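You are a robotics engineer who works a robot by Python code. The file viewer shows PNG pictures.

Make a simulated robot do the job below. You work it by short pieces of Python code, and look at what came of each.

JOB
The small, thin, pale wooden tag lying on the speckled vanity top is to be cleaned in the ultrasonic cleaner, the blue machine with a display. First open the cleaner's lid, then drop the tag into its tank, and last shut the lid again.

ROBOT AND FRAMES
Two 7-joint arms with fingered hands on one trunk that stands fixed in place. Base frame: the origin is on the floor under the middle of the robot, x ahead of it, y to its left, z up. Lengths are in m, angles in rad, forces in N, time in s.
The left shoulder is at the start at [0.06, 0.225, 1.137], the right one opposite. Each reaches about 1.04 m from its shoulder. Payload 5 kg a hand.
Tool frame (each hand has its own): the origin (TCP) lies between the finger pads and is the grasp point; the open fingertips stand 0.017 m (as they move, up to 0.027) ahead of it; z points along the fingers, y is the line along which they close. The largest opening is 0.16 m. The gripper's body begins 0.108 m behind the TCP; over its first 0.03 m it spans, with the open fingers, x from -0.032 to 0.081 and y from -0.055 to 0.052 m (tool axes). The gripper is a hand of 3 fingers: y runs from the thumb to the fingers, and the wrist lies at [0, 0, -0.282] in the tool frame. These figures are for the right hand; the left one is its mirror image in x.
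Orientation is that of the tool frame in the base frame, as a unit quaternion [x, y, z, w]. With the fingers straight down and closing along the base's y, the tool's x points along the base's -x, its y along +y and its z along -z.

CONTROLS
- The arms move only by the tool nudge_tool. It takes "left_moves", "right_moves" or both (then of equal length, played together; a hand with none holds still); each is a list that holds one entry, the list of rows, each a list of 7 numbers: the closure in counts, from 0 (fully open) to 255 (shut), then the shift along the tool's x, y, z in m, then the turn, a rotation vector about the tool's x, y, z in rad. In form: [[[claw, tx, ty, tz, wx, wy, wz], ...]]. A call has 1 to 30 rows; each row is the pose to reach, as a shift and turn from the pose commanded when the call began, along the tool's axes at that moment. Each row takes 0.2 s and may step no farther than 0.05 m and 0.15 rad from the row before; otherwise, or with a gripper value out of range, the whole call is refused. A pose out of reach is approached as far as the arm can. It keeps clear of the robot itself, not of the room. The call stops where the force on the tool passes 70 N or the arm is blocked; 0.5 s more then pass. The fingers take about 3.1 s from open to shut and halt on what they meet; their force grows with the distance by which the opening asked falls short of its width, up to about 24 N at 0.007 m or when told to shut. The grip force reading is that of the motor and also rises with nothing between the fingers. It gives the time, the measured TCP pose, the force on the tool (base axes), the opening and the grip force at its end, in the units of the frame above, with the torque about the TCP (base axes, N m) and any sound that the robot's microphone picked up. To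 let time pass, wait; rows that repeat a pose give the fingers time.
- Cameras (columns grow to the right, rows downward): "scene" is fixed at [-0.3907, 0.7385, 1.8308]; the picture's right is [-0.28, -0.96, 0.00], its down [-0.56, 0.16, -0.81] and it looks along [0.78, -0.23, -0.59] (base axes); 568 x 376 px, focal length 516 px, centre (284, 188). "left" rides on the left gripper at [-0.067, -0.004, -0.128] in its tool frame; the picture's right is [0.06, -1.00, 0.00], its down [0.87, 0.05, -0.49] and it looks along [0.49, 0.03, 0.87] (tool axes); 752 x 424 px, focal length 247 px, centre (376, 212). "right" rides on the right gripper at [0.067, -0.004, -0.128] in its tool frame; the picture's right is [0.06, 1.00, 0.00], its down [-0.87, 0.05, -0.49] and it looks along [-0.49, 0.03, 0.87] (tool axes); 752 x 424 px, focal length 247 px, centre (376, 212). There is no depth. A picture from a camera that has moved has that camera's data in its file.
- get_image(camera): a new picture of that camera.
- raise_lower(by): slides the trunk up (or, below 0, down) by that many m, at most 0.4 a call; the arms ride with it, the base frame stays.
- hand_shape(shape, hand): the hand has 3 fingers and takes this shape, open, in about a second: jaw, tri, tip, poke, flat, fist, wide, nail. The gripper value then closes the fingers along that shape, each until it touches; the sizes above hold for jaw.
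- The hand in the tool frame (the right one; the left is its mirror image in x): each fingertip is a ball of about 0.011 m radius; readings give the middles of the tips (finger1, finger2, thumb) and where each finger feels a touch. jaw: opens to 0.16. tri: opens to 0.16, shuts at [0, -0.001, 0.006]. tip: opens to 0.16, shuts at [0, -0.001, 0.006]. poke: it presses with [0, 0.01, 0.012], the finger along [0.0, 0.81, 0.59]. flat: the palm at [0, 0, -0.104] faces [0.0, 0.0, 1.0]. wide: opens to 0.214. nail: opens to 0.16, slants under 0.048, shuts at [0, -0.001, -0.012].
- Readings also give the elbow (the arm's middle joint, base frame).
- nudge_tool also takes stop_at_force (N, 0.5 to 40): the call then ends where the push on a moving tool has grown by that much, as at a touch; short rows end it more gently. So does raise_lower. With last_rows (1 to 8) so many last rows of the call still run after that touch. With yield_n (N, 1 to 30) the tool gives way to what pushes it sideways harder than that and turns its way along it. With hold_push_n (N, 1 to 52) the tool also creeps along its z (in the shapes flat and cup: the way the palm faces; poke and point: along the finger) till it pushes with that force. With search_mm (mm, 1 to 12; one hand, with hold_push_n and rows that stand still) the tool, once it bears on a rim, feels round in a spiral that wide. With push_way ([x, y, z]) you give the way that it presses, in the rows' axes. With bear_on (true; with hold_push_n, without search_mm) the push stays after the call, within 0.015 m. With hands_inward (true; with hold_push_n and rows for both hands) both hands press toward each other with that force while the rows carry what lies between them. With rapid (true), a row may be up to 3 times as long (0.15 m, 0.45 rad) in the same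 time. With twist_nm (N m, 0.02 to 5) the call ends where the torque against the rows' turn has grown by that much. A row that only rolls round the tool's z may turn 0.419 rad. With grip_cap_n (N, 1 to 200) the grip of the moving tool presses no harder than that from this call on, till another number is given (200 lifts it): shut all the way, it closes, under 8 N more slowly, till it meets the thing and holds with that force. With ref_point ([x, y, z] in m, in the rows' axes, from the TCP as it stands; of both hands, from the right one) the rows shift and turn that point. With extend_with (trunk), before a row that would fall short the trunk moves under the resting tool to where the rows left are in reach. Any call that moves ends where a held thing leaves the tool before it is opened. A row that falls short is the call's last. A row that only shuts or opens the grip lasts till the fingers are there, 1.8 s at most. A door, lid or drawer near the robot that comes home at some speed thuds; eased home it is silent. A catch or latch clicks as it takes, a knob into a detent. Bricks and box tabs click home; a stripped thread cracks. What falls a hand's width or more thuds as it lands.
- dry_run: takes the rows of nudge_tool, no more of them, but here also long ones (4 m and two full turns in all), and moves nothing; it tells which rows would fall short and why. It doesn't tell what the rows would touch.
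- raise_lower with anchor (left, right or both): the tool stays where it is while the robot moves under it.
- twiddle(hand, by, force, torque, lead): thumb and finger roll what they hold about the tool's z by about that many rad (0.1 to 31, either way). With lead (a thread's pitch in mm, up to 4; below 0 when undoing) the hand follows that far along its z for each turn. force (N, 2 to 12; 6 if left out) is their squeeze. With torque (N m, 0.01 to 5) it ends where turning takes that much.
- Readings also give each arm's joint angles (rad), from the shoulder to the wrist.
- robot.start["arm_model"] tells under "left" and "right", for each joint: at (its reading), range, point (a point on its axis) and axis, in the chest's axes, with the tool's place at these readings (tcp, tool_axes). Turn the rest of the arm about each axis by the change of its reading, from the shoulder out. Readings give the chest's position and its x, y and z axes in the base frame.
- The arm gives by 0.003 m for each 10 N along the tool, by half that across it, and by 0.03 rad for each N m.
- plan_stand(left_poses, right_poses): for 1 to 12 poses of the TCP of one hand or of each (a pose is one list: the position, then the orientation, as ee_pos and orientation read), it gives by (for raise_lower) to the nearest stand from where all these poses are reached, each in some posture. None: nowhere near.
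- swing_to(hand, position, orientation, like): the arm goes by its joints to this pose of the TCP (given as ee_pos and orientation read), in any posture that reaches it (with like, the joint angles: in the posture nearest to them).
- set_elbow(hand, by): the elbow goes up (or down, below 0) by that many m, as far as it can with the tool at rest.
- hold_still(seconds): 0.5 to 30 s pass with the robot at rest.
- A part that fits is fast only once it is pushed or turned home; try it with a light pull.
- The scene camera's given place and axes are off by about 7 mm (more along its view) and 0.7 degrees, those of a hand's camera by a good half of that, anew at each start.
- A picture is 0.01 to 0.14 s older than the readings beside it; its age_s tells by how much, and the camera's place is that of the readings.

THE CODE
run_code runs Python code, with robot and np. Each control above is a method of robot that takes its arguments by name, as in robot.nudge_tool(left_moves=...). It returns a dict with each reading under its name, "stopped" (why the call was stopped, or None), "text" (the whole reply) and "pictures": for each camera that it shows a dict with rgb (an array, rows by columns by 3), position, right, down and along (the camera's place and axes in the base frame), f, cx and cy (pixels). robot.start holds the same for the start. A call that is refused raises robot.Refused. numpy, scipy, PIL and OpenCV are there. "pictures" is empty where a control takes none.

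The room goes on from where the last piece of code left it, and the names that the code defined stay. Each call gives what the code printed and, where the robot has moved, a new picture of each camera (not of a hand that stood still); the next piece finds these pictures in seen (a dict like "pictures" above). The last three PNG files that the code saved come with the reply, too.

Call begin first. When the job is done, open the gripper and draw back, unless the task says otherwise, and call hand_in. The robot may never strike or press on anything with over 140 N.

Request:
begin()

```text
The code runs in /workdir/runs/start0.
clock: 0.0
left_ee_pos: [0.21, 0.3019, 1.3035]
left_orientation: [-0.002, 1.0, -0.001, 0.0]
left_force: [0.1, 0.6, 0.4]
left_torque: [-0.03, 0.0, -0.01]
left_finger_gap: 0.1602
left_finger_force: 0.0
left_shape: jaw
left_fingertips: [[-0.0152, 0.0911, 0.0055], [0.0151, 0.0908, 0.0054], [0.0005, -0.0917, 0.0054]]
left_joint angles: [0.435, -0.651, 0.368, 1.986, -0.866, 2.138, 0.681]
left_elbow: [-0.1305, 0.244, 1.4916]
right_ee_pos: [0.5276, 0.067, 1.2391]
right_orientation: [0.001, 1.0, 0.001, 0.001]
right_force: [0.5, -0.3, 0.2]
right_torque: [0.0, 0.02, 0.01]
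right_finger_gap: 0.1597
right_finger_force: 0.0
right_shape: jaw
right_fingertips: [[0.0149, 0.09, 0.0067], [-0.0154, 0.0899, 0.0074], [-0.0004, -0.0919, 0.0049]]
right_joint angles: [-0.56, 0.635, 0.272, 1.176, -1.042, 1.965, -1.372]
right_elbow: [0.2822, -0.1863, 1.4701]
trunk travel left (down, up): [-0.525, 0.065]
chest position: [0.0005, 0.0004, 1.1375]
chest axes: [[1.0, 0.0002, 0.0], [-0.0002, 1.0, -0.0001], [0.0, 0.0001, 1.0]]
at 0 s; pictures: scene, right, left
```

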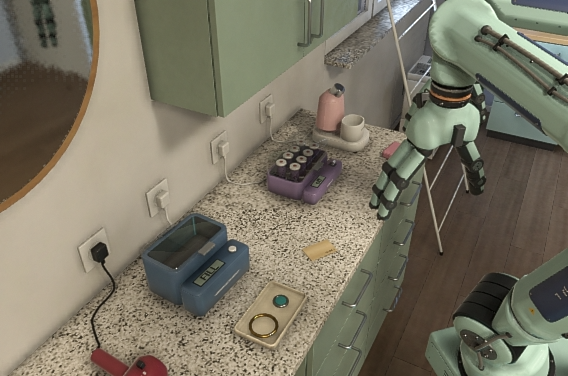

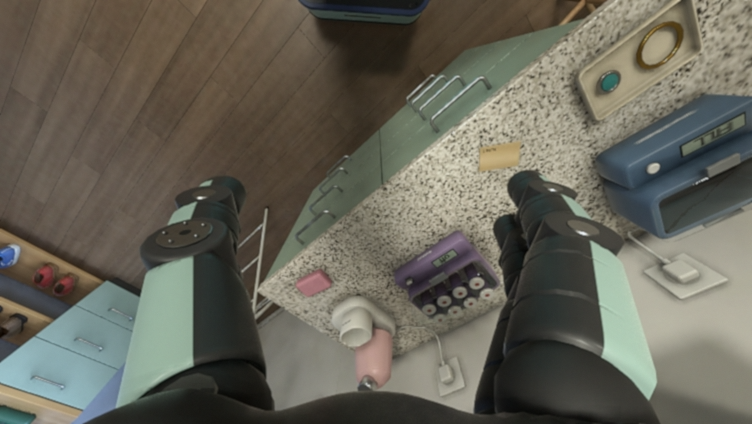

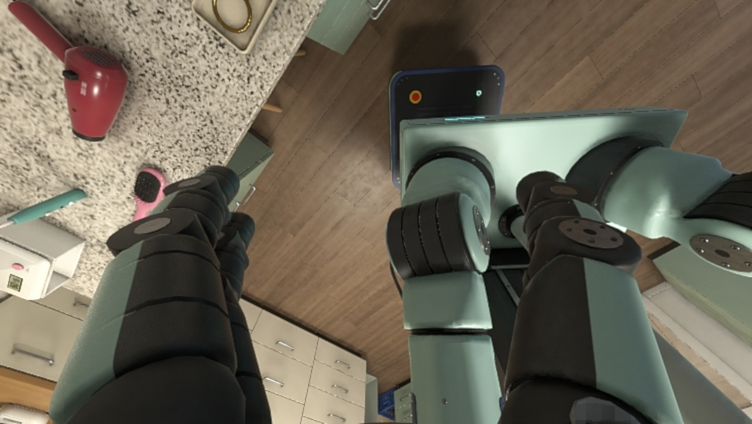

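```python
from PIL import Image
import numpy as np
S=robot.start
print(S.keys())
for k,p in S['pictures'].items():
    print(k,{a:(np.round(b,4).tolist() if a!='rgb' else b.shape) for a,b in p.items()})
print(S['arm_model'])
def crop(p,box,s,name):
    im=Image.fromarray(np.asarray(p['rgb']).astype(np.uint8)).crop(box)
    im=im.resize((im.width*s,im.height*s),Image.LANCZOS); im.save(name)
crop(S['pictures']['scene'],(120,190,360,360),5,'a.png')
crop(S['pictures']['right'],(452,0,752,260),4,'b.png')
```

```text
dict_keys(['stopped', 'text', 'clock', 'left_ee_pos', 'left_orientation', 'left_force', 'left_torque', 'left_finger_gap', 'left_finger_force', 'left_shape', 'left_fingertips', 'left_joint angles', 'left_elbow', 'right_ee_pos', 'right_orientation', 'right_force', 'right_torque', 'right_finger_gap', 'right_finger_force', 'right_shape', 'right_fingertips', 'right_joint angles', 'right_elbow', 'trunk travel left (down, up)', 'chest position', 'chest axes', 'pictures', 'arm_model'])
scene {'position': [-0.3907, 0.7385, 1.8308], 'right': [-0.2797, -0.9601, 0.0], 'down': [-0.5617, 0.1637, -0.811], 'along': [0.7786, -0.2269, -0.5851], 'f': 516.5, 'cx': 284.0, 'cy': 188.0, 'age_s': 0.095, 'rgb': (376, 568, 3)}
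right {'position': [0.4612, 0.063, 1.3667], 'right': [-0.0589, 0.9983, 0.0023], 'down': [0.8692, 0.0501, 0.4918], 'along': [0.4908, 0.031, -0.8706], 'f': 246.9, 'cx': 376.0, 'cy': 212.0, 'age_s': 0.048, 'rgb': (424, 752, 3)}
left {'position': [0.2758, 0.2987, 1.4318], 'right': [-0.0602, -0.9982, 0.0018], 'down': [-0.8697, 0.0533, 0.4908], 'along': [-0.4899, 0.028, -0.8713], 'f': 246.9, 'cx': 376.0, 'cy': 212.0, 'age_s': 0.023, 'rgb': (424, 752, 3)}
{'left': {'at': [0.43424, -0.65083, 0.36896, 1.98671, -0.86586, 2.13768, 0.67998], 'range': [[-2.25147, 2.25147], [-1.46608, 2.05949], [-2.56563, 2.56563], [0.03491, 2.56563], [-2.86234, 2.86234], [-2.86234, 2.86234], [-3.00197, 3.00197]], 'point': [[0.06, 0.1662, -0.1603], [0.06, 0.2247, 0.0001], [-0.0063, 0.2288, 0.1007], [-0.1287, 0.2451, 0.3563], [-0.0248, 0.2662, 0.4117], [0.2098, 0.3025, 0.4485], [0.2099, 0.3024, 0.3785]], 'axis': [[0.0, 0.3428, 0.9394], [-0.4207, 0.8522, -0.311], [0.5496, -0.0334, -0.8348], [-0.1321, 0.9832, -0.1263], [-0.9766, -0.1509, -0.1531], [-0.6744, 0.5442, 0.4991], [-0.0008, 0.0011, 1.0]], 'slides': [False, False, False, False, False, False, False], 'tcp': [0.21, 0.3021, 0.1667], 'tool_axes': [[-1.0, -0.0013, -0.0008], [-0.0013, 1.0, -0.0011], [0.0008, -0.0011, -1.0]]}, 'right': {'at': [-0.56077, 0.63565, 0.27279, 1.17653, -1.04266, 1.96472, -1.37113], 'range': [[-2.25147, 2.25147], [-1.46608, 2.05949], [-2.56563, 2.56563], [0.03491, 2.56563], [-2.86234, 2.86234], [-2.86234, 2.86234], [-3.00197, 3.00197]], 'point': [[0.06, -0.1663, -0.1604], [0.06, -0.2249, 0.0001], [0.1206, -0.2224, 0.1042], [0.2819, -0.1856, 0.3348], [0.3676, -0.1126, 0.375], [0.5278, 0.0662, 0.3843], [0.5278, 0.0664, 0.3143]], 'axis': [[0.0, 0.343, -0.9394], [-0.5319, 0.7955, 0.2904], [0.5027, 0.0206, 0.8642], [-0.6958, 0.6029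, 0.3904], [0.6667, 0.7443, 0.0389], [-0.1699, 0.8502, -0.4982], [-0.0005, 0.0022, -1.0]], 'slides': [False, False, False, False, False, False, False], 'tcp': [0.5277, 0.0668, 0.1026], 'tool_axes': [[-1.0, 0.0024, 0.0005], [0.0024, 1.0, 0.0022], [-0.0005, 0.0022, -1.0]]}}
at 0 s; pictures: a.png, b.png
```

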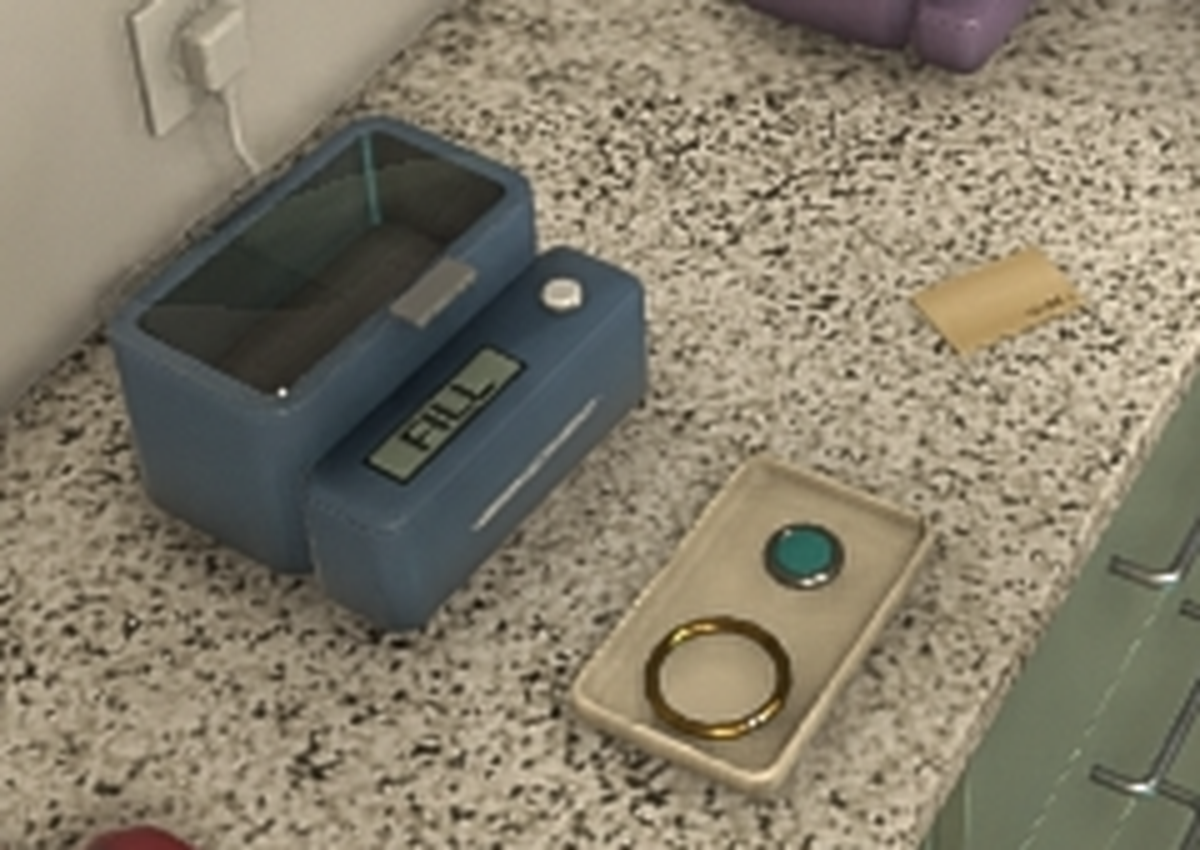

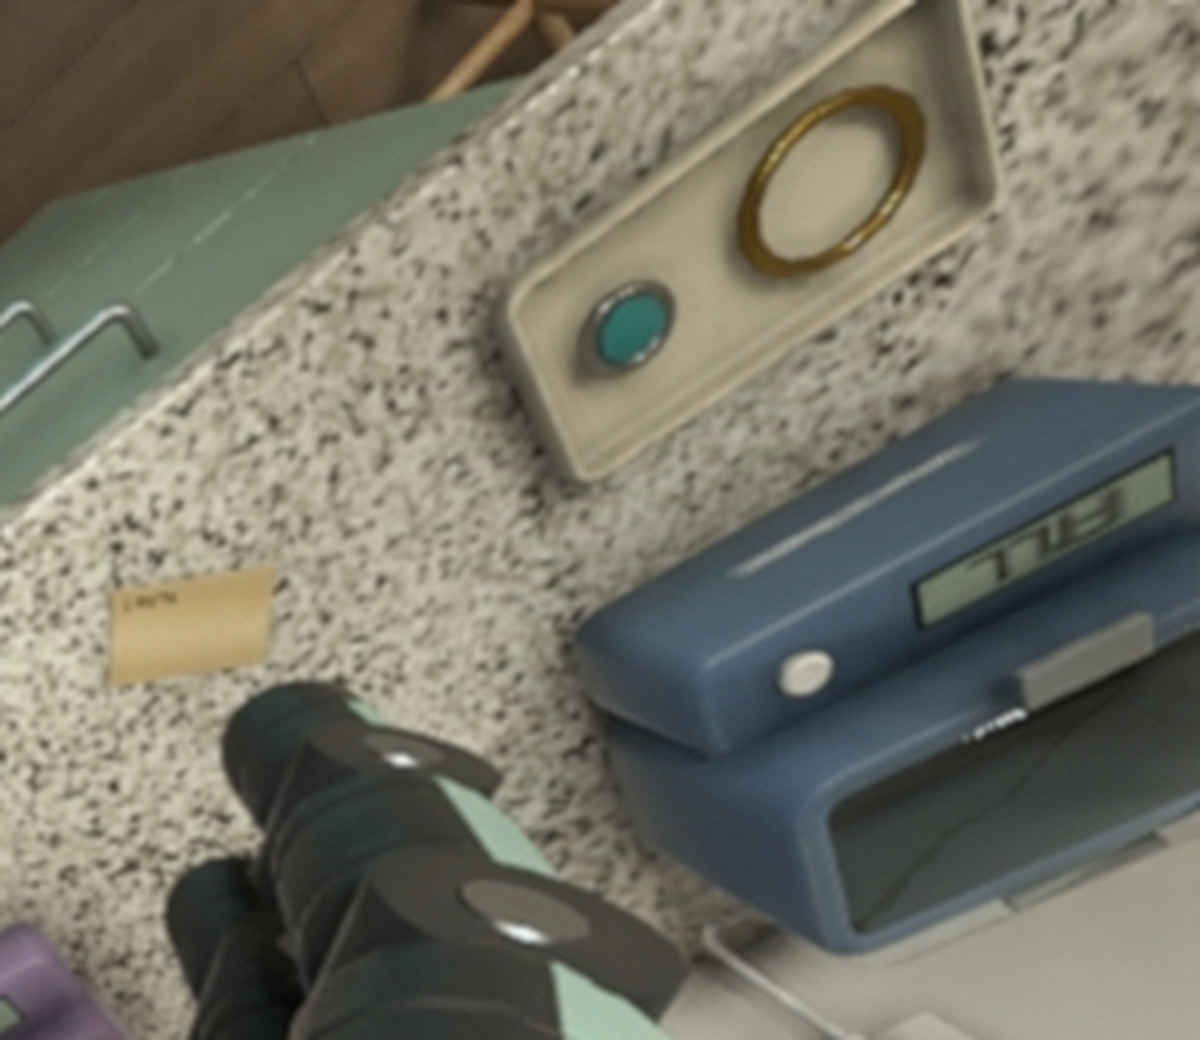

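```python
from scipy.spatial.transform import Rotation as R
np.set_printoptions(precision=4,suppress=True)
def ray(p,u,v):
    d=np.array(p['along'])+np.array(p['right'])*(u-p['cx'])/p['f']+np.array(p['down'])*(v-p['cy'])/p['f']
    return np.array(p['position']),d/np.linalg.norm(d)
def tri(*obs):
    A=np.zeros((3,3));b=np.zeros(3);rs=[]
    for p,u,v in obs:
        o,d=ray(p,u,v);M=np.eye(3)-np.outer(d,d);A+=M;b+=M@o;rs.append((o,M))
    x=np.linalg.solve(A,b)
    return x,[round(float(np.linalg.norm(M@(x-o))),4) for o,M in rs]
def onz(p,u,v,z):
    o,d=ray(p,u,v);return o+d*(z-o[2])/d[2]
def proj(p,x):
    d=np.array(x)-np.array(p['position']);z=d@np.array(p['along'])
    return np.array([p['cx']+p['f']*(d@np.array(p['right']))/z,p['cy']+p['f']*(d@np.array(p['down']))/z])
sc=S['pictures']['scene'];r0=S['pictures']['right'];l0=S['pictures']['left']
A=lambda u,v:(sc,120+u/5,190+v/5)
B=lambda u,v:(r0,452+u/4,v/4)
for n,a,b in [('tag1',(911,298),(264,662)),('tag2',(1035,248),(108,686)),('tag3',(1088,305),(112,588)),('tag4',(965,357),(277,567)),
 ('btn',(562,292),(807,674)),('teal',(804,553),(632,326)),('ring',(718,676),(832,180)),('tabR',(474,272),(1020,670)),('tabL',(420,324),(1150,615)),
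 ('dispFR',(526,366),(912,585)),('dispFL',(403,484),(1174,450)),('lidFR',(508,190),(830,812)),('lidBR',(370,130),(858,932))]:
    print(n,*tri(A(*a),B(*b)))
```

```text
tag1 [0.6224 0.3886 0.8438] [0.0022, 0.0022]
tag2 [0.6419 0.307  0.8437] [0.003, 0.003]
tag3 [0.5879 0.2949 0.8441] [0.0034, 0.0034]
tag4 [0.5697 0.3758 0.8452] [0.0008, 0.0008]
btn [0.5874 0.5897 0.9301] [0.0025, 0.0025]
teal [0.4518 0.4993 0.8518] [0.0026, 0.0026]
ring [0.3917 0.5589 0.8495] [0.0025, 0.0025]
tabR [0.5705 0.6346 0.9683] [0.0036, 0.0036]
tabL [0.5428 0.6669 0.9693] [0.0015, 0.0015]
dispFR [0.5454 0.617  0.9248] [0.002, 0.002]
dispFL [0.4839 0.6884 0.9252] [0.0014, 0.0014]
lidFR [0.6427 0.606  0.9586] [0.0012, 0.0012]
lidBR [0.7104 0.6674 0.9573] [0.0035, 0.0035]
at 0 s; pictures: none, as the robot has not moved
```

```python
zc=0.843
for n,(u,v) in dict(edge1=(305,356),edge2=(384,222),edge3=(420,165),wall1=(10,368),wall2=(120,272),wall3=(210,190),wall4=(302,109)).items():
    print(n,onz(sc,u,v,zc))
for n,(u,v) in dict(e1=(262,290),e2=(382,187),e3=(606,3),w1=(630,240),w2=(400,355)).items():
    print(n,onz(r0,u,v,zc))
crop(sc,(0,0,568,376),3,'a.png')
```

```text
edge1 [0.2895 0.491  0.843 ]
edge2 [0.6729 0.1166 0.843 ]
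edge3 [ 0.9227 -0.1378  0.843 ]
wall1 [0.4417 1.1249 0.843 ]
wall2 [0.6785 0.8826 0.843 ]
wall3 [0.9804 0.5895 0.843 ]
wall4 [1.4406 0.127  0.843 ]
e1 [ 1.0407 -0.2398  0.843 ]
e2 [0.6896 0.0916 0.843 ]
e3 [0.339  0.4374 0.843 ]
w1 [0.802  0.7486 0.843 ]
w2 [1.3453 0.2035 0.843 ]
at 0 s; pictures: a.png
```

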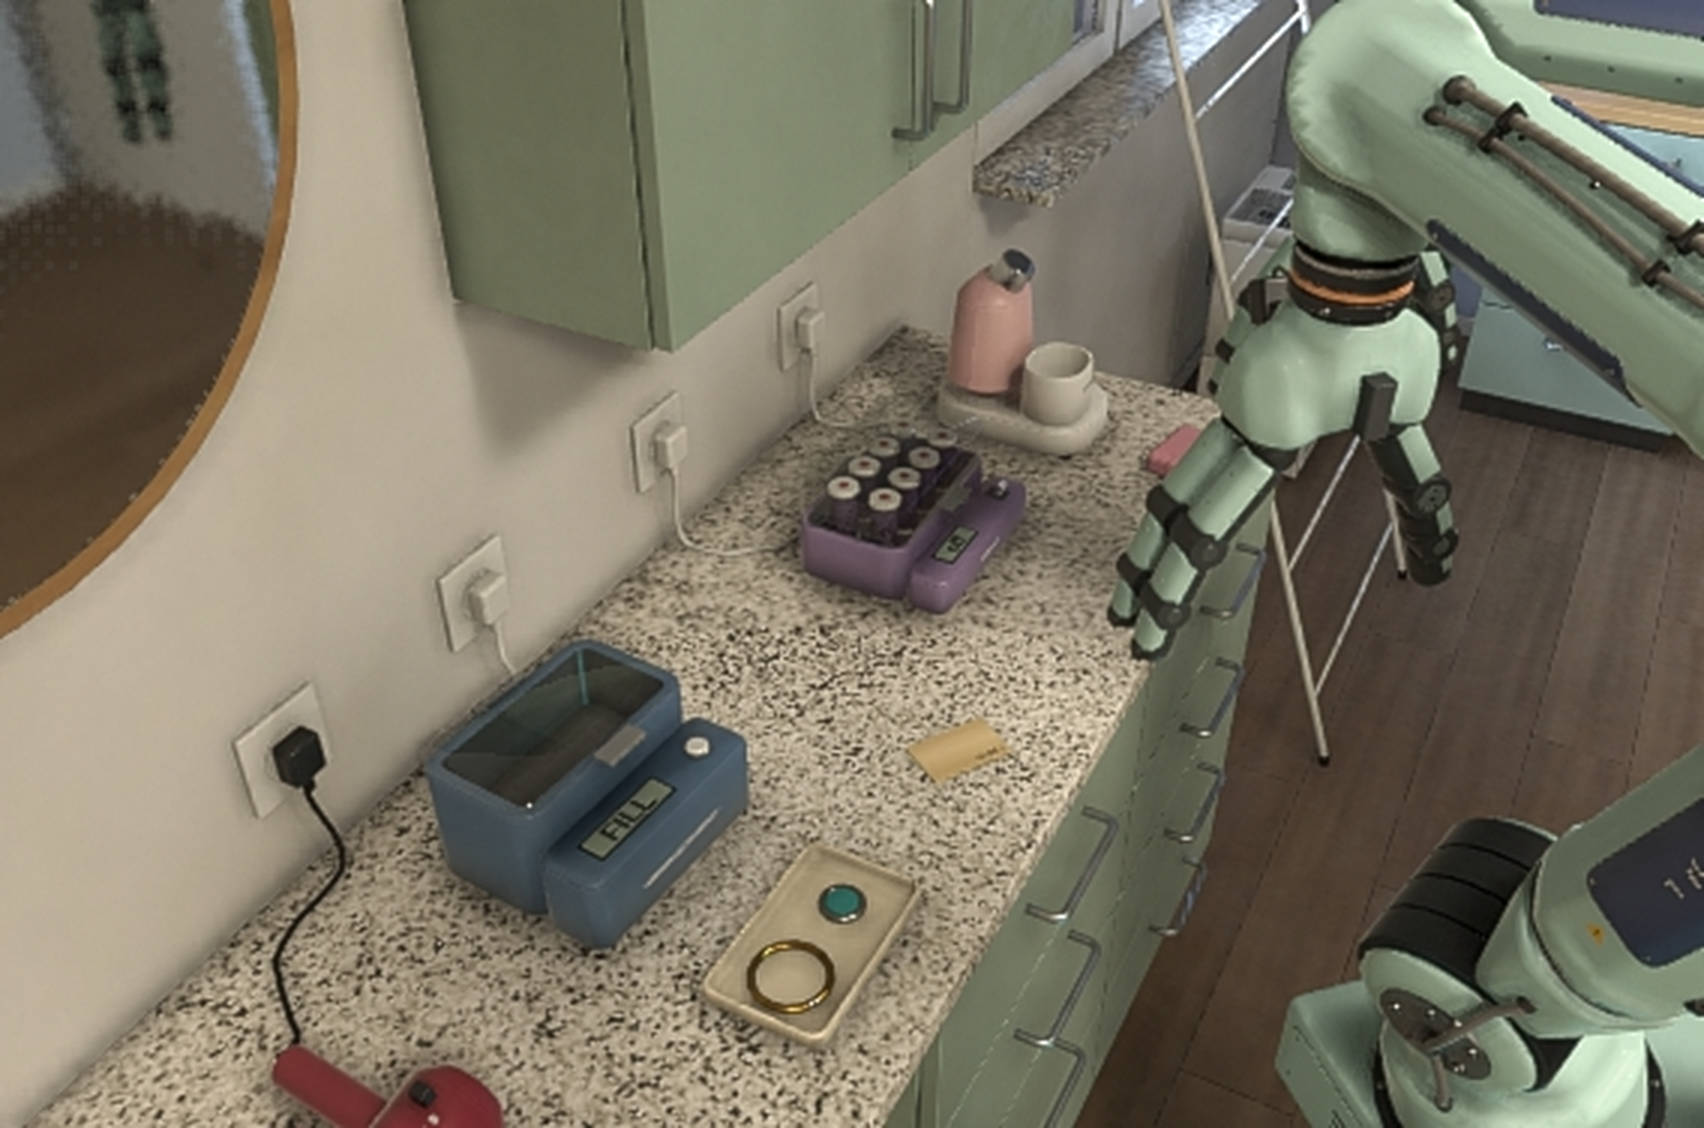

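```python
n=np.array([1,1,0])/2**.5;t=np.array([1,-1,0])/2**.5
def onplane(p,u,v,nn,c):
    o,d=ray(p,u,v);return o+d*(c-o@nn)/(d@nn)
def nt(x): return np.array([x@n,x@t,x[2]])
cb=onplane(sc,152,99.5,n,1.565/2**.5);print(cb,nt(cb))
cf=onz(sc,223,116,cb[2]);print(cf,nt(cf))
for q in [(0.6,0.34,0.84),(0.557,0.65,0.968),(0.71,0.667,0.957),(0.06,0.225,1.137)]: print(nt(np.array(q)))
for n_,(u,v) in dict(FR=(508,190),BR=(370,130),BL=(135,325),FL=(280,397)).items(): print(n_,onz(*A(u,v),0.958))
```

```text
[0.8389 0.7261 1.2511] [1.1066 0.0798 1.2511]
[0.7022 0.5711 1.2511] [0.9003 0.0927 1.2511]
[0.6647 0.1838 0.84  ]
[ 0.8535 -0.0658  0.968 ]
[0.9737 0.0304 0.957 ]
[ 0.2015 -0.1167  1.137 ]
FR [0.6451 0.6062 0.958 ]
BR [0.7149 0.6681 0.958 ]
BL [0.5954 0.8005 0.958 ]
FL [0.5257 0.7381 0.958 ]
at 0 s; pictures: none, as the robot has not moved
```

```python
up=np.array([0,0,1.])
last=dict(S)
def upd(r):
    global last
    for k,v in r.items():
        if k!='pictures': last[k]=v
    return r
def pose(h): return np.array(last[h+'_ee_pos']),R.from_quat(last[h+'_orientation'])
def W(a,b,z): return a*n+b*t+z*up
def ori(head,pitch,roll=0):
    # head: azimuth (deg) of the fingers; pitch: degrees below horizontal; left-hand camera on top at roll 0
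    f=np.array([np.cos(np.radians(head)),np.sin(np.radians(head)),0]);p=np.radians(pitch)
    z=f*np.cos(p)-up*np.sin(p);x=-(up*np.cos(p)+f*np.sin(p));y=np.cross(z,x)
    return R.from_matrix(np.c_[x,y,z])*R.from_rotvec([0,0,np.radians(roll)])
grip={'left':0,'right':0}
def rows_to(h,wps,g=None,step=0.03,astep=0.1,base=None):
    p0,R0=pose(h) if base is None else base
    g=grip[h] if g is None else g
    rows=[];pp,Rp=p0,R0
    for P,Q in wps:
        P=np.array(P,float);Q=Rp if Q is None else Q
        rv=(Rp.inv()*Q).as_rotvec()
        N=max(1,int(np.ceil(max(np.linalg.norm(P-pp)/step,np.linalg.norm(rv)/astep))))
        for i in range(1,N+1):
            s=i/N;pi=pp+(P-pp)*s;Ri=Rp*R.from_rotvec(rv*s)
            rows.append([float(g)]+R0.inv().apply(pi-p0).tolist()+(R0.inv()*Ri).as_rotvec().tolist())
        pp,Rp=P,Q
    return rows
def rep(h,r=None):
    p,Q=pose(h)
    print('stopped',None if r is None else r.get('stopped'),'| pos',p,'nt',nt(p),'z',Q.apply([0,0,1]),'y',Q.apply([0,1,0]),'F',last[h+'_force'],'T',last[h+'_torque'],'gap',last[h+'_finger_gap'],'ff',last[h+'_finger_force'],'elbow',last[h+'_elbow'])
def go(h,P,Q=None,g=None,step=0.03,astep=0.1,hold=0,**kw):
    rows=rows_to(h,[(P,Q)],g,step,astep)
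    rows+= [rows[-1]]*hold
    if g is not None: grip[h]=g
    r=upd(robot.nudge_tool(**{h+'_moves':[rows]},**kw));rep(h,r);return r
def dry(h,wps):
    rows=rows_to(h,wps,step=0.045,astep=0.14)
    r=robot.dry_run(**{h+'_moves':[rows]});print(len(rows),r['text']);return r
dry('left',[(W(0.74,-0.065,1.12),ori(42,40))])
dry('left',[(W(0.62,-0.065,1.2),ori(42,60)),(W(0.78,-0.065,1.08),ori(42,40))])
```

```text
10 every row is in reach
left fingertips at the last pose, as now bent (base frame): [[0.428, 0.646, 1.128], [0.414, 0.633, 1.105], [0.542, 0.503, 1.117]]
12 every row is in reach
left fingertips at the last pose, as now bent (base frame): [[0.457, 0.675, 1.088], [0.442, 0.662, 1.065], [0.571, 0.531, 1.077]]
at 0 s; pictures: scene
```

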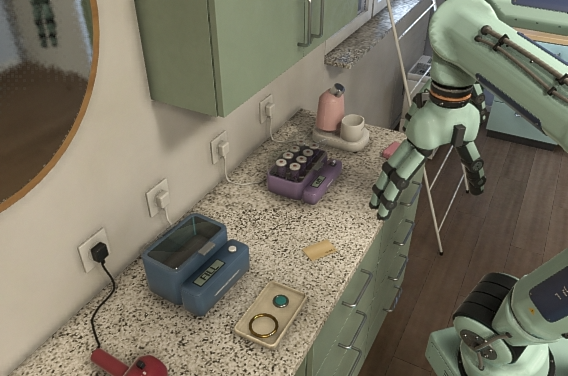

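```python
r=go('left',W(0.74,-0.065,1.12),ori(42,40))
print(r['text'])
```

```text
stopped None | pos [0.4787 0.5711 1.1221] nt [ 0.7423 -0.0653  1.1221] z [ 0.5721  0.5063 -0.6452] y [-0.6634  0.7483 -0.001 ] F [0.4, 0.0, 0.7] T [0.01, 0.01, 0.01] gap 0.1602 ff 0.1 elbow [0.1417, 0.2225, 1.5294]
clock: 4.3
left_ee_pos: [0.4787, 0.5711, 1.1221]
left_orientation: [-0.322, 0.848, 0.149, 0.394]
left_force: [0.4, 0.0, 0.7]
left_torque: [0.01, 0.01, 0.01]
left_finger_gap: 0.1602
left_finger_force: 0.1
left_shape: jaw
left_fingertips: [[-0.0152, 0.0911, 0.0055], [0.0151, 0.0908, 0.0054], [0.0005, -0.0917, 0.0054]]
left_joint angles: [1.874, -0.447, 1.107, 2.344, -0.672, -0.183, 2.429]
left_elbow: [0.1417, 0.2225, 1.5294]
right_ee_pos: [0.5275, 0.0672, 1.2391]
right_orientation: [0.001, 1.0, 0.001, 0.001]
right_force: [0.7, -0.1, 0.4]
right_torque: [0.0, -0.03, -0.02]
right_finger_gap: 0.1597
right_finger_force: 0.0
right_shape: jaw
right_fingertips: [[0.0149, 0.09, 0.0067], [-0.0154, 0.0899, 0.0074], [-0.0004, -0.0919, 0.0049]]
right_joint angles: [-0.562, 0.635, 0.272, 1.175, -1.044, 1.967, -1.374]
right_elbow: [0.2796, -0.1855, 1.4701]
left joints allow a turn about the tool's z of: [6.283, -2.443]
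trunk travel left (down, up): [-0.525, 0.065]
chest position: [-0.0004, 0.0009, 1.137]
chest axes: [[1.0, 0.0, 0.0001], [0.0, 1.0, -0.0001], [-0.0001, 0.0001, 1.0]]
at 4 s; pictures: scene, left
```

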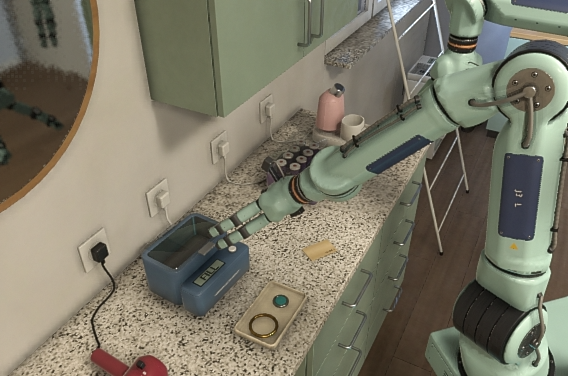

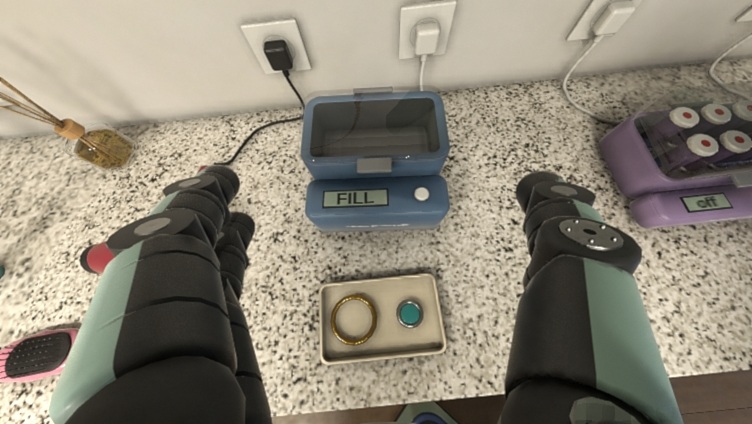

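```python
L1=seen['left']
crop(L1,(286,70,466,240),6,'a.png')
r=go('left',W(0.81,-0.065,1.03),ori(42,25))
L2=robot.get_image(camera='left')['pictures']['left']
crop(L2,(236,40,516,280),5,'b.png')
```

```text
stopped None | pos [0.5244 0.6168 1.029 ] nt [ 0.807  -0.0653  1.029 ] z [ 0.6706  0.6134 -0.4172] y [-0.6753  0.7376 -0.0011] F [-0.1, -0.4, -0.1] T [-0.03, -0.02, 0.0] gap 0.1602 ff 0.0 elbow [0.1354, 0.4832, 1.4339]
at 9 s; pictures: scene, left, a.png, b.png
```

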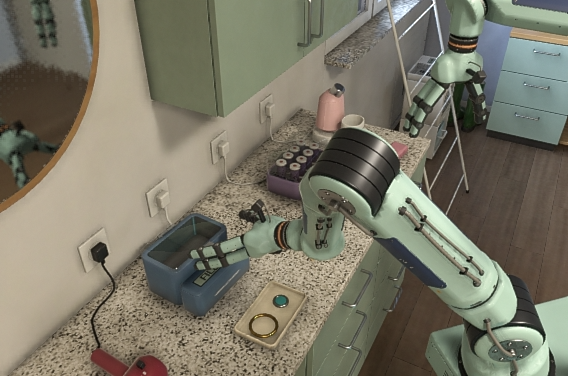

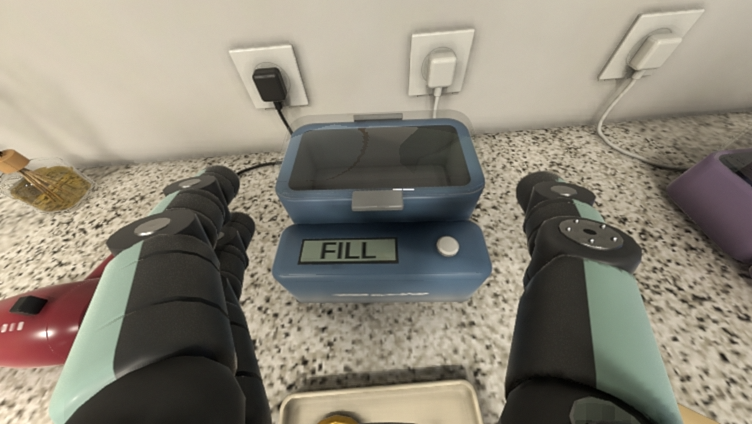

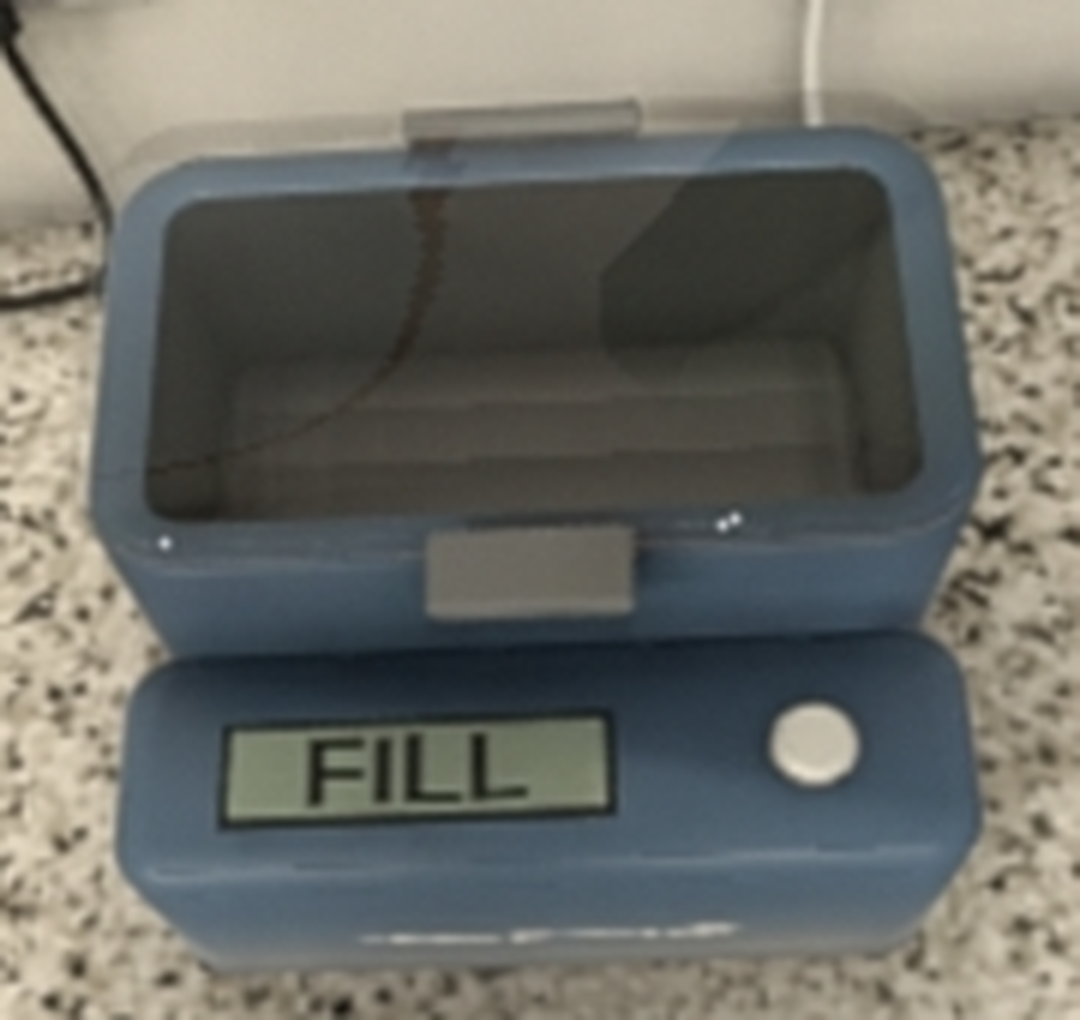

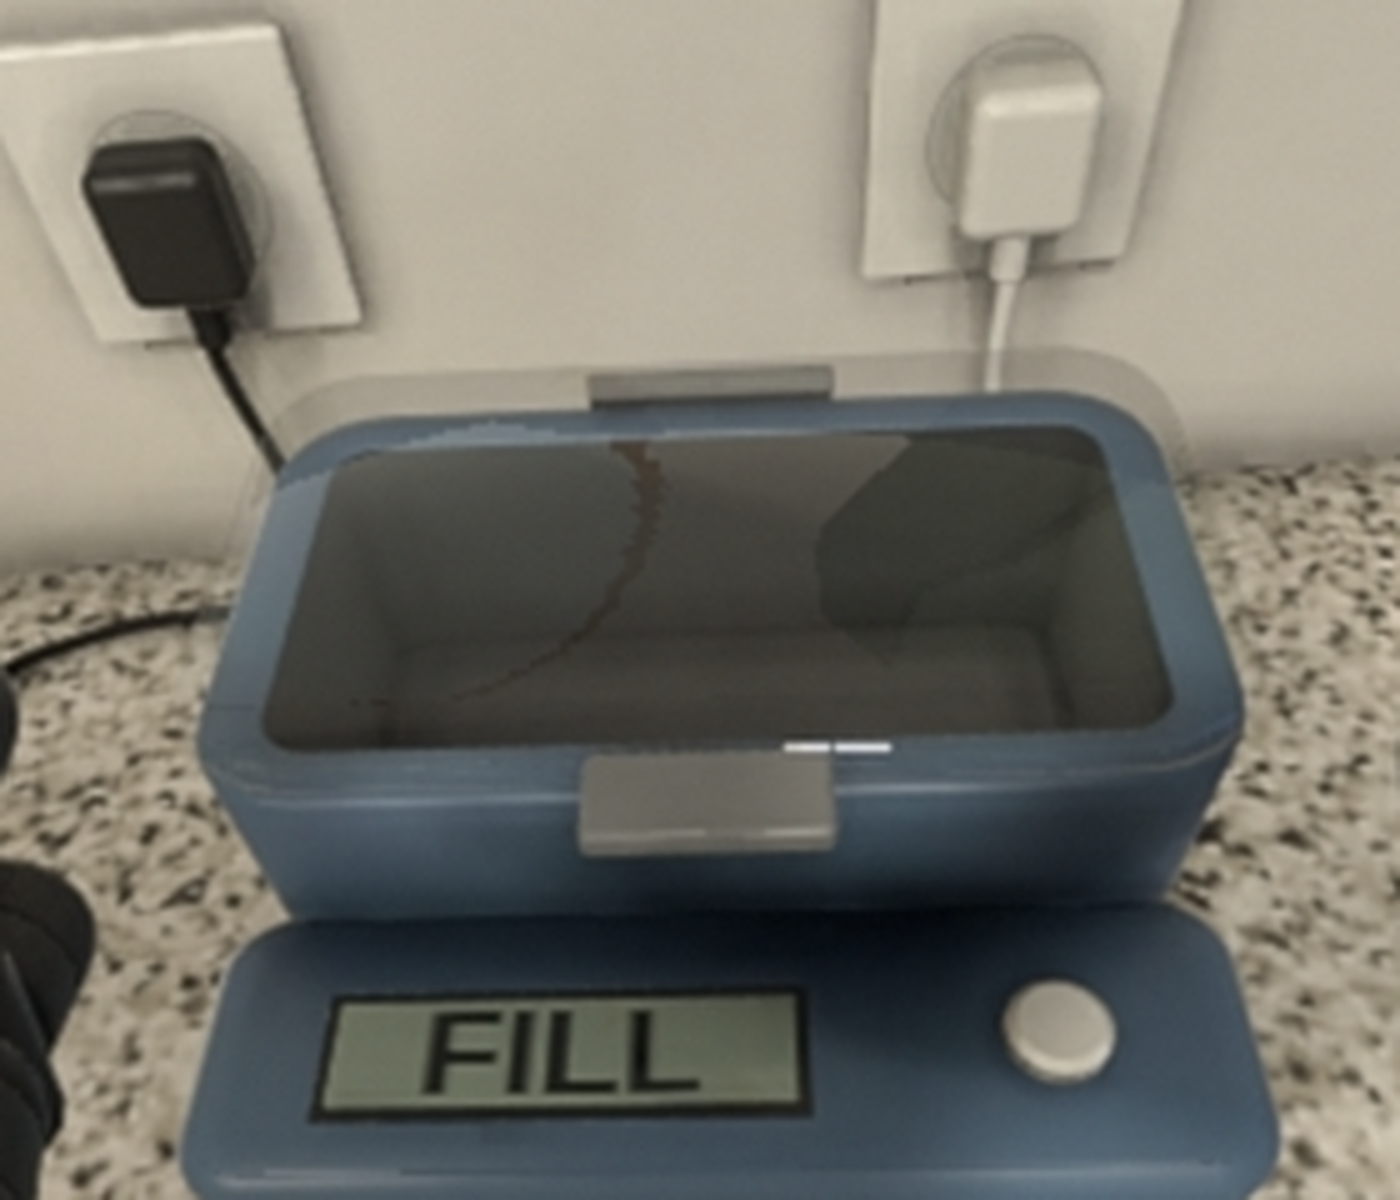

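```python
r=go('left',W(0.80,0.04,1.04),ori(62,30))
L3=robot.get_image(camera='left')['pictures']['left']
crop(L3,(180,60,460,300),5,'b.png')
```

```text
stopped None | pos [0.5954 0.5378 1.0393] nt [0.8013 0.0407 1.0393] z [ 0.4078  0.7627 -0.5019] y [-0.8815  0.4723  0.0015] F [-0.3, -0.2, -0.2] T [0.01, -0.01, -0.01] gap 0.1602 ff 0.1 elbow [0.2399, 0.4704, 1.4011]
at 11 s; pictures: scene, left, b.png
```

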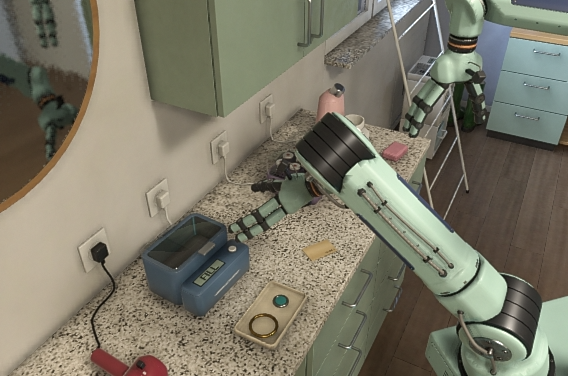

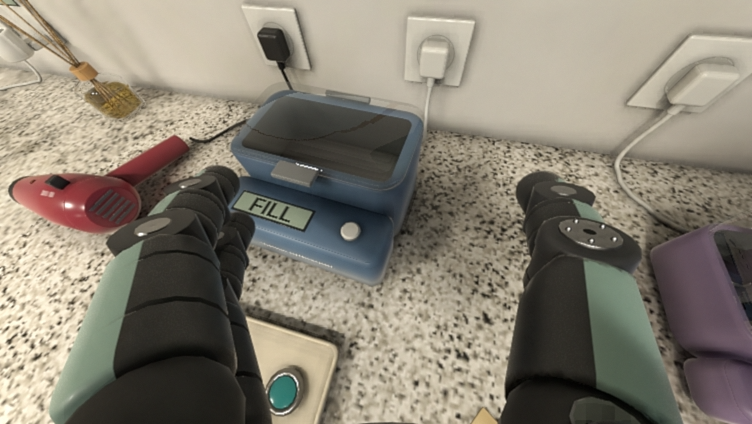

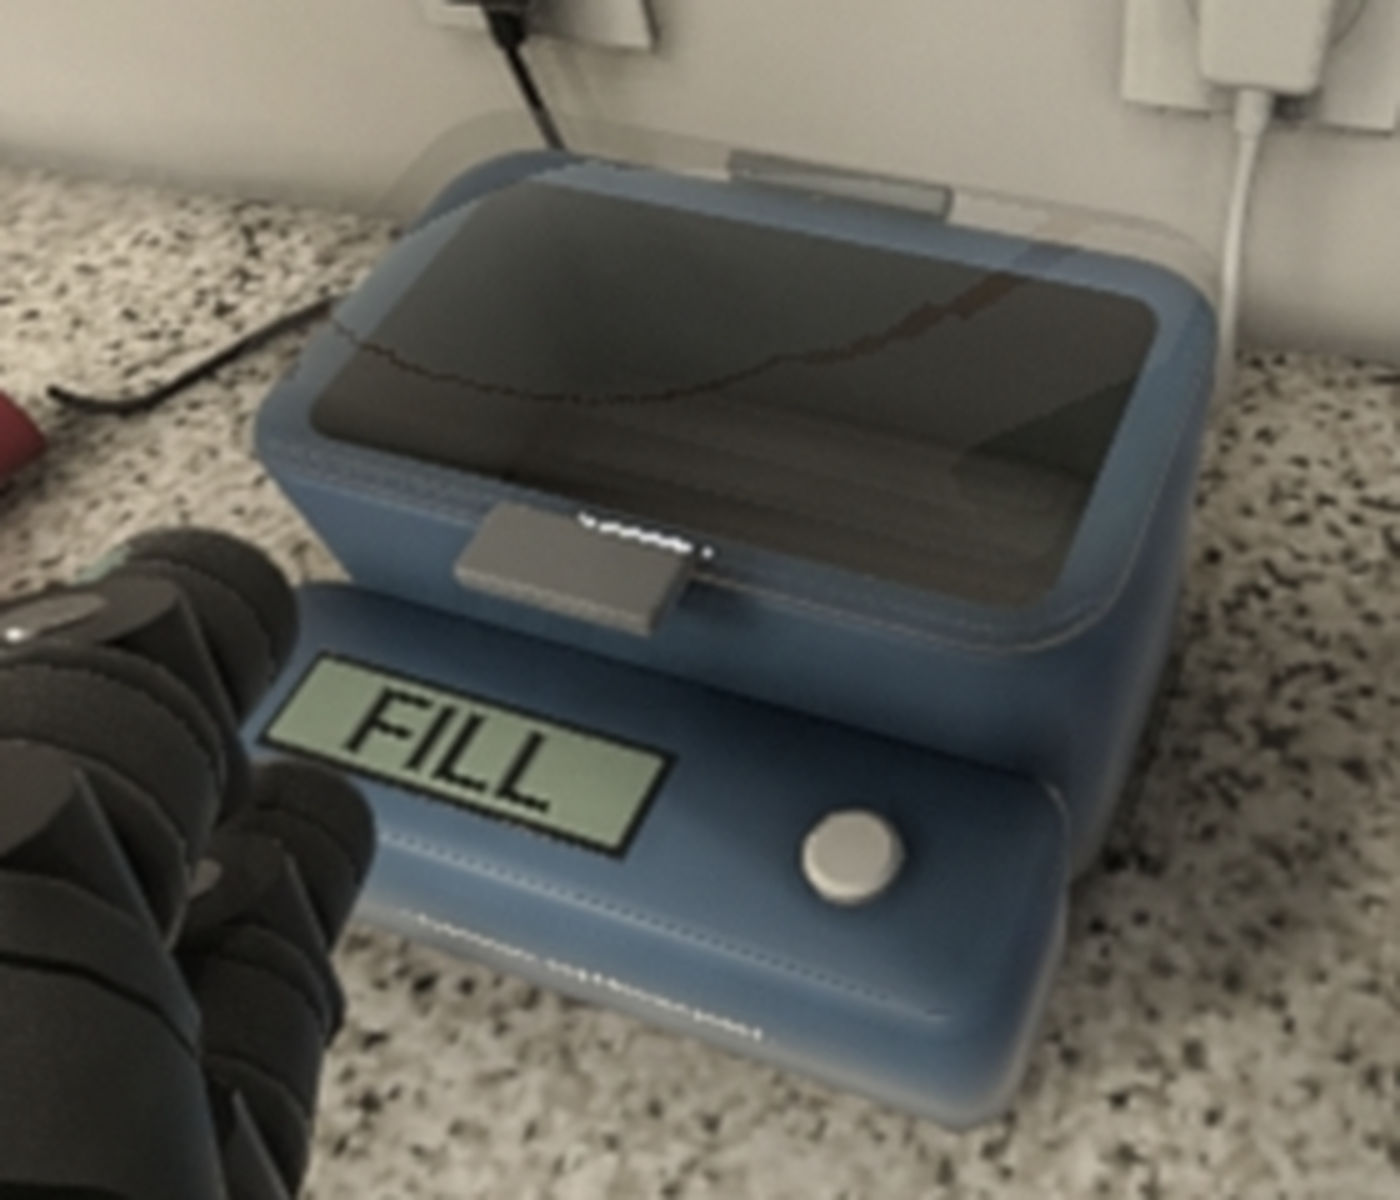

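```python
a1=lambda u,v:(L1,286+u/6,70+v/6)
a2=lambda u,v:(L2,236+u/5,40+v/5)
a3=lambda u,v:(L3,180+u/5,60+v/5)
pts={}
for nm,o in dict(
 tabFL=[a1(427,610),a2(580,838),a3(456,568)],
 tabFR=[a1(634,604),a2(835,830),a3(652,617)],
 tabBL=[a1(429,532),a2(586,756),a3(500,505)],
 tabBR=[a1(632,526),a2(830,752),a3(694,552)],
 hingeL=[a1(404,113),a2(588,374),a3(730,150)],
 hingeR=[a1(640,99),a2(833,365),a3(952,187)],
 btn=[a1(815,742),a2(1060,1027),a3(850,853)],
 dBL=[a1(222,727),a2(333,996),a3(320,650)],
 dBR=[a1(614,710),a2(806,987),a3(677,755)],
 dFL=[a1(217,830),a2(308,1123),a3(258,742)],
 dFR=[a1(617,815),a2(814,1115),a3(622,860)],
 tkFL=[a1(150,512),a2(267,741),a3(310,425)],
 tkFR=[a1(917,482),a2(1168,715),a3(1045,600)],
 tkBL=[a1(175,208),a2(345,464),a3(530,182)],
 tkBR=[a1(878,174),a2(1095,433),a3(1152,305)],
 flBL=[a1(238,372),a2(402,652)],
 flBR=[a1(832,345),a2(1038,628)],
 ).items():
    x,e=tri(*o);pts[nm]=x;print(nm,x,nt(x),e)
d=(pts['dFR']+pts['dBR']-pts['dFL']-pts['dBL']);print(np.degrees(np.arctan2(d[1],d[0])))
d=(pts['tkFR']+pts['tkBR']-pts['tkFL']-pts['tkBL']);print(np.degrees(np.arctan2(d[1],d[0])))
```

```text
tabFL [0.5409 0.6647 0.9729] [ 0.8525 -0.0875  0.9729] [0.0003, 0.0006, 0.0009]
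tabFR [0.5699 0.6305 0.9735] [ 0.8488 -0.0429  0.9735] [0.0011, 0.0007, 0.0016]
tabBL [0.5548 0.6763 0.9738] [ 0.8705 -0.0859  0.9738] [0.0008, 0.0006, 0.0002]
tabBR [0.5841 0.6424 0.973 ] [ 0.8673 -0.0412  0.973 ] [0.0007, 0.001, 0.0007]
hingeL [0.6457 0.7641 0.9705] [ 0.9969 -0.0837  0.9705] [0.0007, 0.0007, 0.0003]
hingeR [0.6868 0.7202 0.9685] [ 0.995  -0.0236  0.9685] [0.0006, 0.0009, 0.0007]
btn [0.5845 0.5868 0.9328] [ 0.8282 -0.0016  0.9328] [0.0005, 0.0008, 0.0006]
dBL [0.5001 0.7032 0.9299] [ 0.8509 -0.1435  0.9299] [0.0002, 0.0006, 0.0005]
dBR [0.5627 0.6304 0.9296] [ 0.8436 -0.0479  0.9296] [0.0007, 0.0009, 0.0005]
dFL [0.4799 0.6865 0.9277] [ 0.8248 -0.1461  0.9277] [0.0003, 0.0009, 0.0009]
dFR [0.5422 0.6128 0.9288] [ 0.8167 -0.05    0.9288] [0.0003, 0.0008, 0.0007]
tkFL [0.5238 0.7383 0.9617] [ 0.8924 -0.1517  0.9617] [0.0006, 0.0005, 0.0001]
tkFR [0.6419 0.603  0.9593] [0.8803 0.0275 0.9593] [0.0008, 0.0007, 0.0013]
tkBL [0.5986 0.8075 0.9532] [ 0.9943 -0.1477  0.9532] [0.0014, 0.0013, 0.0019]
tkBR [0.7057 0.6589 0.9652] [0.9649 0.033  0.9652] [0.0005, 0.0018, 0.0013]
flBL [0.5904 0.7947 0.9009] [ 0.9794 -0.1445  0.9009] [0.0019, 0.0019]
flBR [0.7063 0.6619 0.8991] [0.9675 0.0314 0.8991] [0.0005, 0.0005]
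-49.560513993494176
-51.57525063265141
at 11 s; pictures: none, as the robot has not moved
```

```python
HD=40.5
m=np.array([np.cos(np.radians(HD)),np.sin(np.radians(HD)),0]);w=np.array([m[1],-m[0],0])
O=(pts['tabFL']+pts['tabFR'])/2*np.array([1,1,0])
def M(a,b,z): return O+a*m+b*w+z*up
def mc(x): x=np.array(x);return np.array([(x-O)@m,(x-O)@w,x[2]])
for k,v in pts.items(): print(k,mc(v))
r=go('left',M(-0.07,0,1.04),ori(HD,30))
r=upd(robot.hand_shape(shape='tip',hand='left'));print(r['left_fingertips'],r['left_finger_gap'])
def setg(h,g,nrow=3,**kw):
    grip[h]=g
    r=upd(robot.nudge_tool(**{h+'_moves':[[[float(g),0,0,0,0,0,0]]*nrow]},**kw));print(g,r['stopped'],r[h+'_finger_gap'],r[h+'_finger_force'],r[h+'_fingertips']);return r
for g in (100,150,255,150): 
    r=setg('left',g)
    if g==255: Image.fromarray(r['pictures']['left']['rgb']).save('a.png')
```

```text
tabFL [ 0.0001 -0.0224  0.9729]
tabFR [-0.0001  0.0224  0.9735]
tabBL [ 0.0181 -0.0221  0.9738]
tabBR [0.0184 0.0226 0.973 ]
hingeL [ 0.1443 -0.0299  0.9705]
hingeR [0.1471 0.0302 0.9685]
btn [-0.0174  0.0652  0.9328]
dBL [-0.006  -0.0781  0.9299]
dBR [-0.0057  0.0178  0.9296]
dFL [-0.0322 -0.0786  0.9277]
dFR [-0.0327  0.0179  0.9288]
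tkFL [ 0.0349 -0.0895  0.9617]
tkFR [0.0368 0.0901 0.9593]
tkBL [ 0.1367 -0.0935  0.9532]
tkBR [0.1216 0.089  0.9652]
flBL [ 0.1221 -0.0891  0.9009]
flBR [0.124  0.0871 0.8991]
stopped None | pos [0.5028 0.5994 1.0405] nt [ 0.7794 -0.0683  1.0405] z [ 0.6572  0.5621 -0.5021] y [-0.6498  0.7601  0.0005] F [-0.7, -0.2, -0.5] T [0.05, 0.0, 0.01] gap 0.1602 ff 0.0 elbow [0.1124, 0.4456, 1.4716]
[[-0.0152, 0.0911, 0.0055], [0.0151, 0.0908, 0.0054], [0.0005, -0.0917, 0.0054]] 0.1602
100 None 0.0968 0.1 [[-0.0155, 0.0587, 0.0069], [0.0152, 0.0586, 0.0069], [0.0005, -0.0615, 0.0049]]
150 None 0.0661 0.0 [[-0.0154, 0.0442, 0.0054], [0.0151, 0.0439, 0.0062], [0.0009, -0.0447, 0.0052]]
255 None 0.0 24.6 [[-0.0145, 0.0035, 0.0049], [0.0152, 0.0029, 0.0045], [-0.0006, -0.006, 0.004]]
Traceback (most recent call last):
  File "code10", line 15, in <module>
    if g==255: Image.fromarray(r['pictures']['left']['rgb']).save('a.png')
                               ~~~~~~~~~~~~~^^^^^^^^
KeyError: 'left'
at 20 s; pictures: scene, left
```

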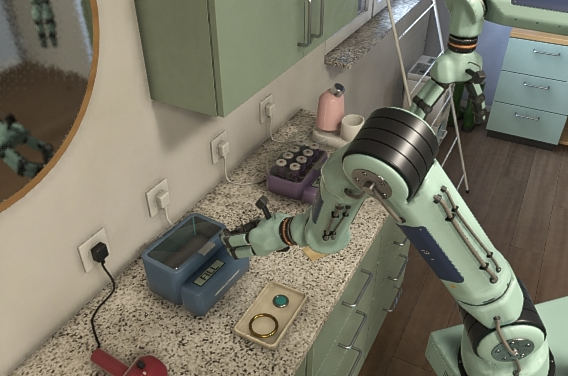

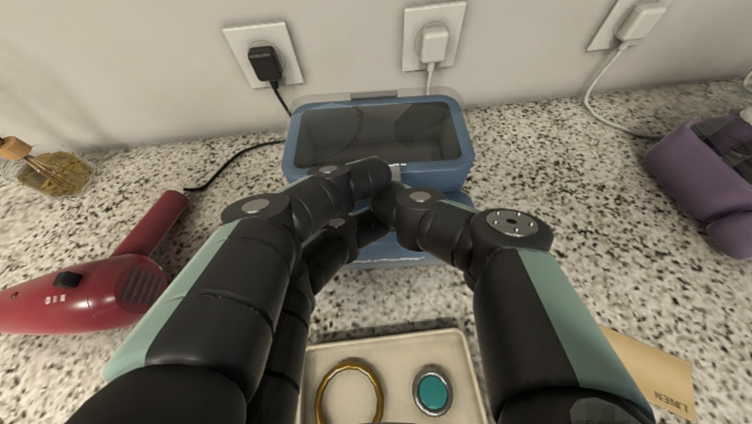

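```python
def pic(c='left'): return robot.get_image(camera=c)['pictures'][c]
r=upd(robot.hand_shape(shape='nail',hand='left'));print(r['left_fingertips'],r['left_finger_gap'])
ims=[]
for g in (130,150,165,180,200,230):
    r=setg('left',g)
    if g in(150,180): ims.append(pic()['rgb'])
Image.fromarray(np.vstack(ims)).save('a.png')
r=upd(robot.hand_shape(shape='poke',hand='left'));grip['left']=0;print(r['text'])
crop(pic('scene'),(140,150,380,330),5,'b.png')
```

```text
[[-0.0154, 0.083, 0.0093], [0.0148, 0.0833, 0.0085], [-0.0008, -0.0863, 0.0067]] 0.1498
130 None 0.078 0.0 [[-0.0155, 0.0499, 0.0053], [0.0152, 0.0488, 0.006], [0.0004, -0.0515, 0.0051]]
150 None 0.066 0.0 [[-0.0155, 0.0406, 0.0022], [0.0147, 0.0408, 0.0017], [0.0004, -0.0422, 0.0004]]
165 None 0.0564 0.0 [[-0.0153, 0.0392, -0.0047], [0.0162, 0.0381, -0.0044], [-0.0001, -0.0388, -0.0064]]
180 None 0.0481 0.2 [[-0.0154, 0.0346, -0.0126], [0.0147, 0.0339, -0.0113], [-0.0005, -0.0352, -0.0123]]
200 None 0.0339 0.1 [[-0.0155, 0.027, -0.0118], [0.0148, 0.0272, -0.0126], [-0.0003, -0.0295, -0.0129]]
230 None 0.0149 0.0 [[-0.0146, 0.0186, -0.0115], [0.0147, 0.0188, -0.012], [0.0005, -0.0201, -0.0119]]
clock: 33.2
left_ee_pos: [0.5029, 0.5996, 1.0405]
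left_orientation: [-0.299, 0.813, 0.173, 0.469]
left_force: [0.1, -0.3, -0.6]
left_torque: [-0.01, 0.0, 0.01]
left_finger_gap: 0.0
left_finger_force: 0.0
left_shape: poke
left_fingertips: [[-0.0144, 0.0235, -0.0202], [0.0151, 0.0232, -0.0194], [0.0001, 0.0314, -0.0158]]
left_joint angles: [1.302, 0.187, 0.723, 2.428, 0.604, -0.902, 1.208]
left_elbow: [0.1126, 0.4465, 1.4723]
right_ee_pos: [0.5276, 0.0673, 1.239]
right_orientation: [0.001, 1.0, 0.001, 0.001]
right_force: [0.2, -0.7, -0.6]
right_torque: [0.05, -0.03, 0.0]
right_finger_gap: 0.1597
right_finger_force: 0.1
right_shape: jaw
right_fingertips: [[0.0149, 0.09, 0.0067], [-0.0154, 0.0899, 0.0074], [-0.0004, -0.0919, 0.0049]]
right_joint angles: [-0.56, 0.635, 0.272, 1.178, -1.042, 1.962, -1.37]
right_elbow: [0.2794, -0.1842, 1.4722]
trunk travel left (down, up): [-0.525, 0.065]
chest position: [0.0004, 0.0003, 1.1379]
chest axes: [[1.0, 0.0, -0.0001], [0.0, 1.0, -0.0001], [0.0001, 0.0001, 1.0]]
at 33 s; pictures: scene, a.png, b.png
```

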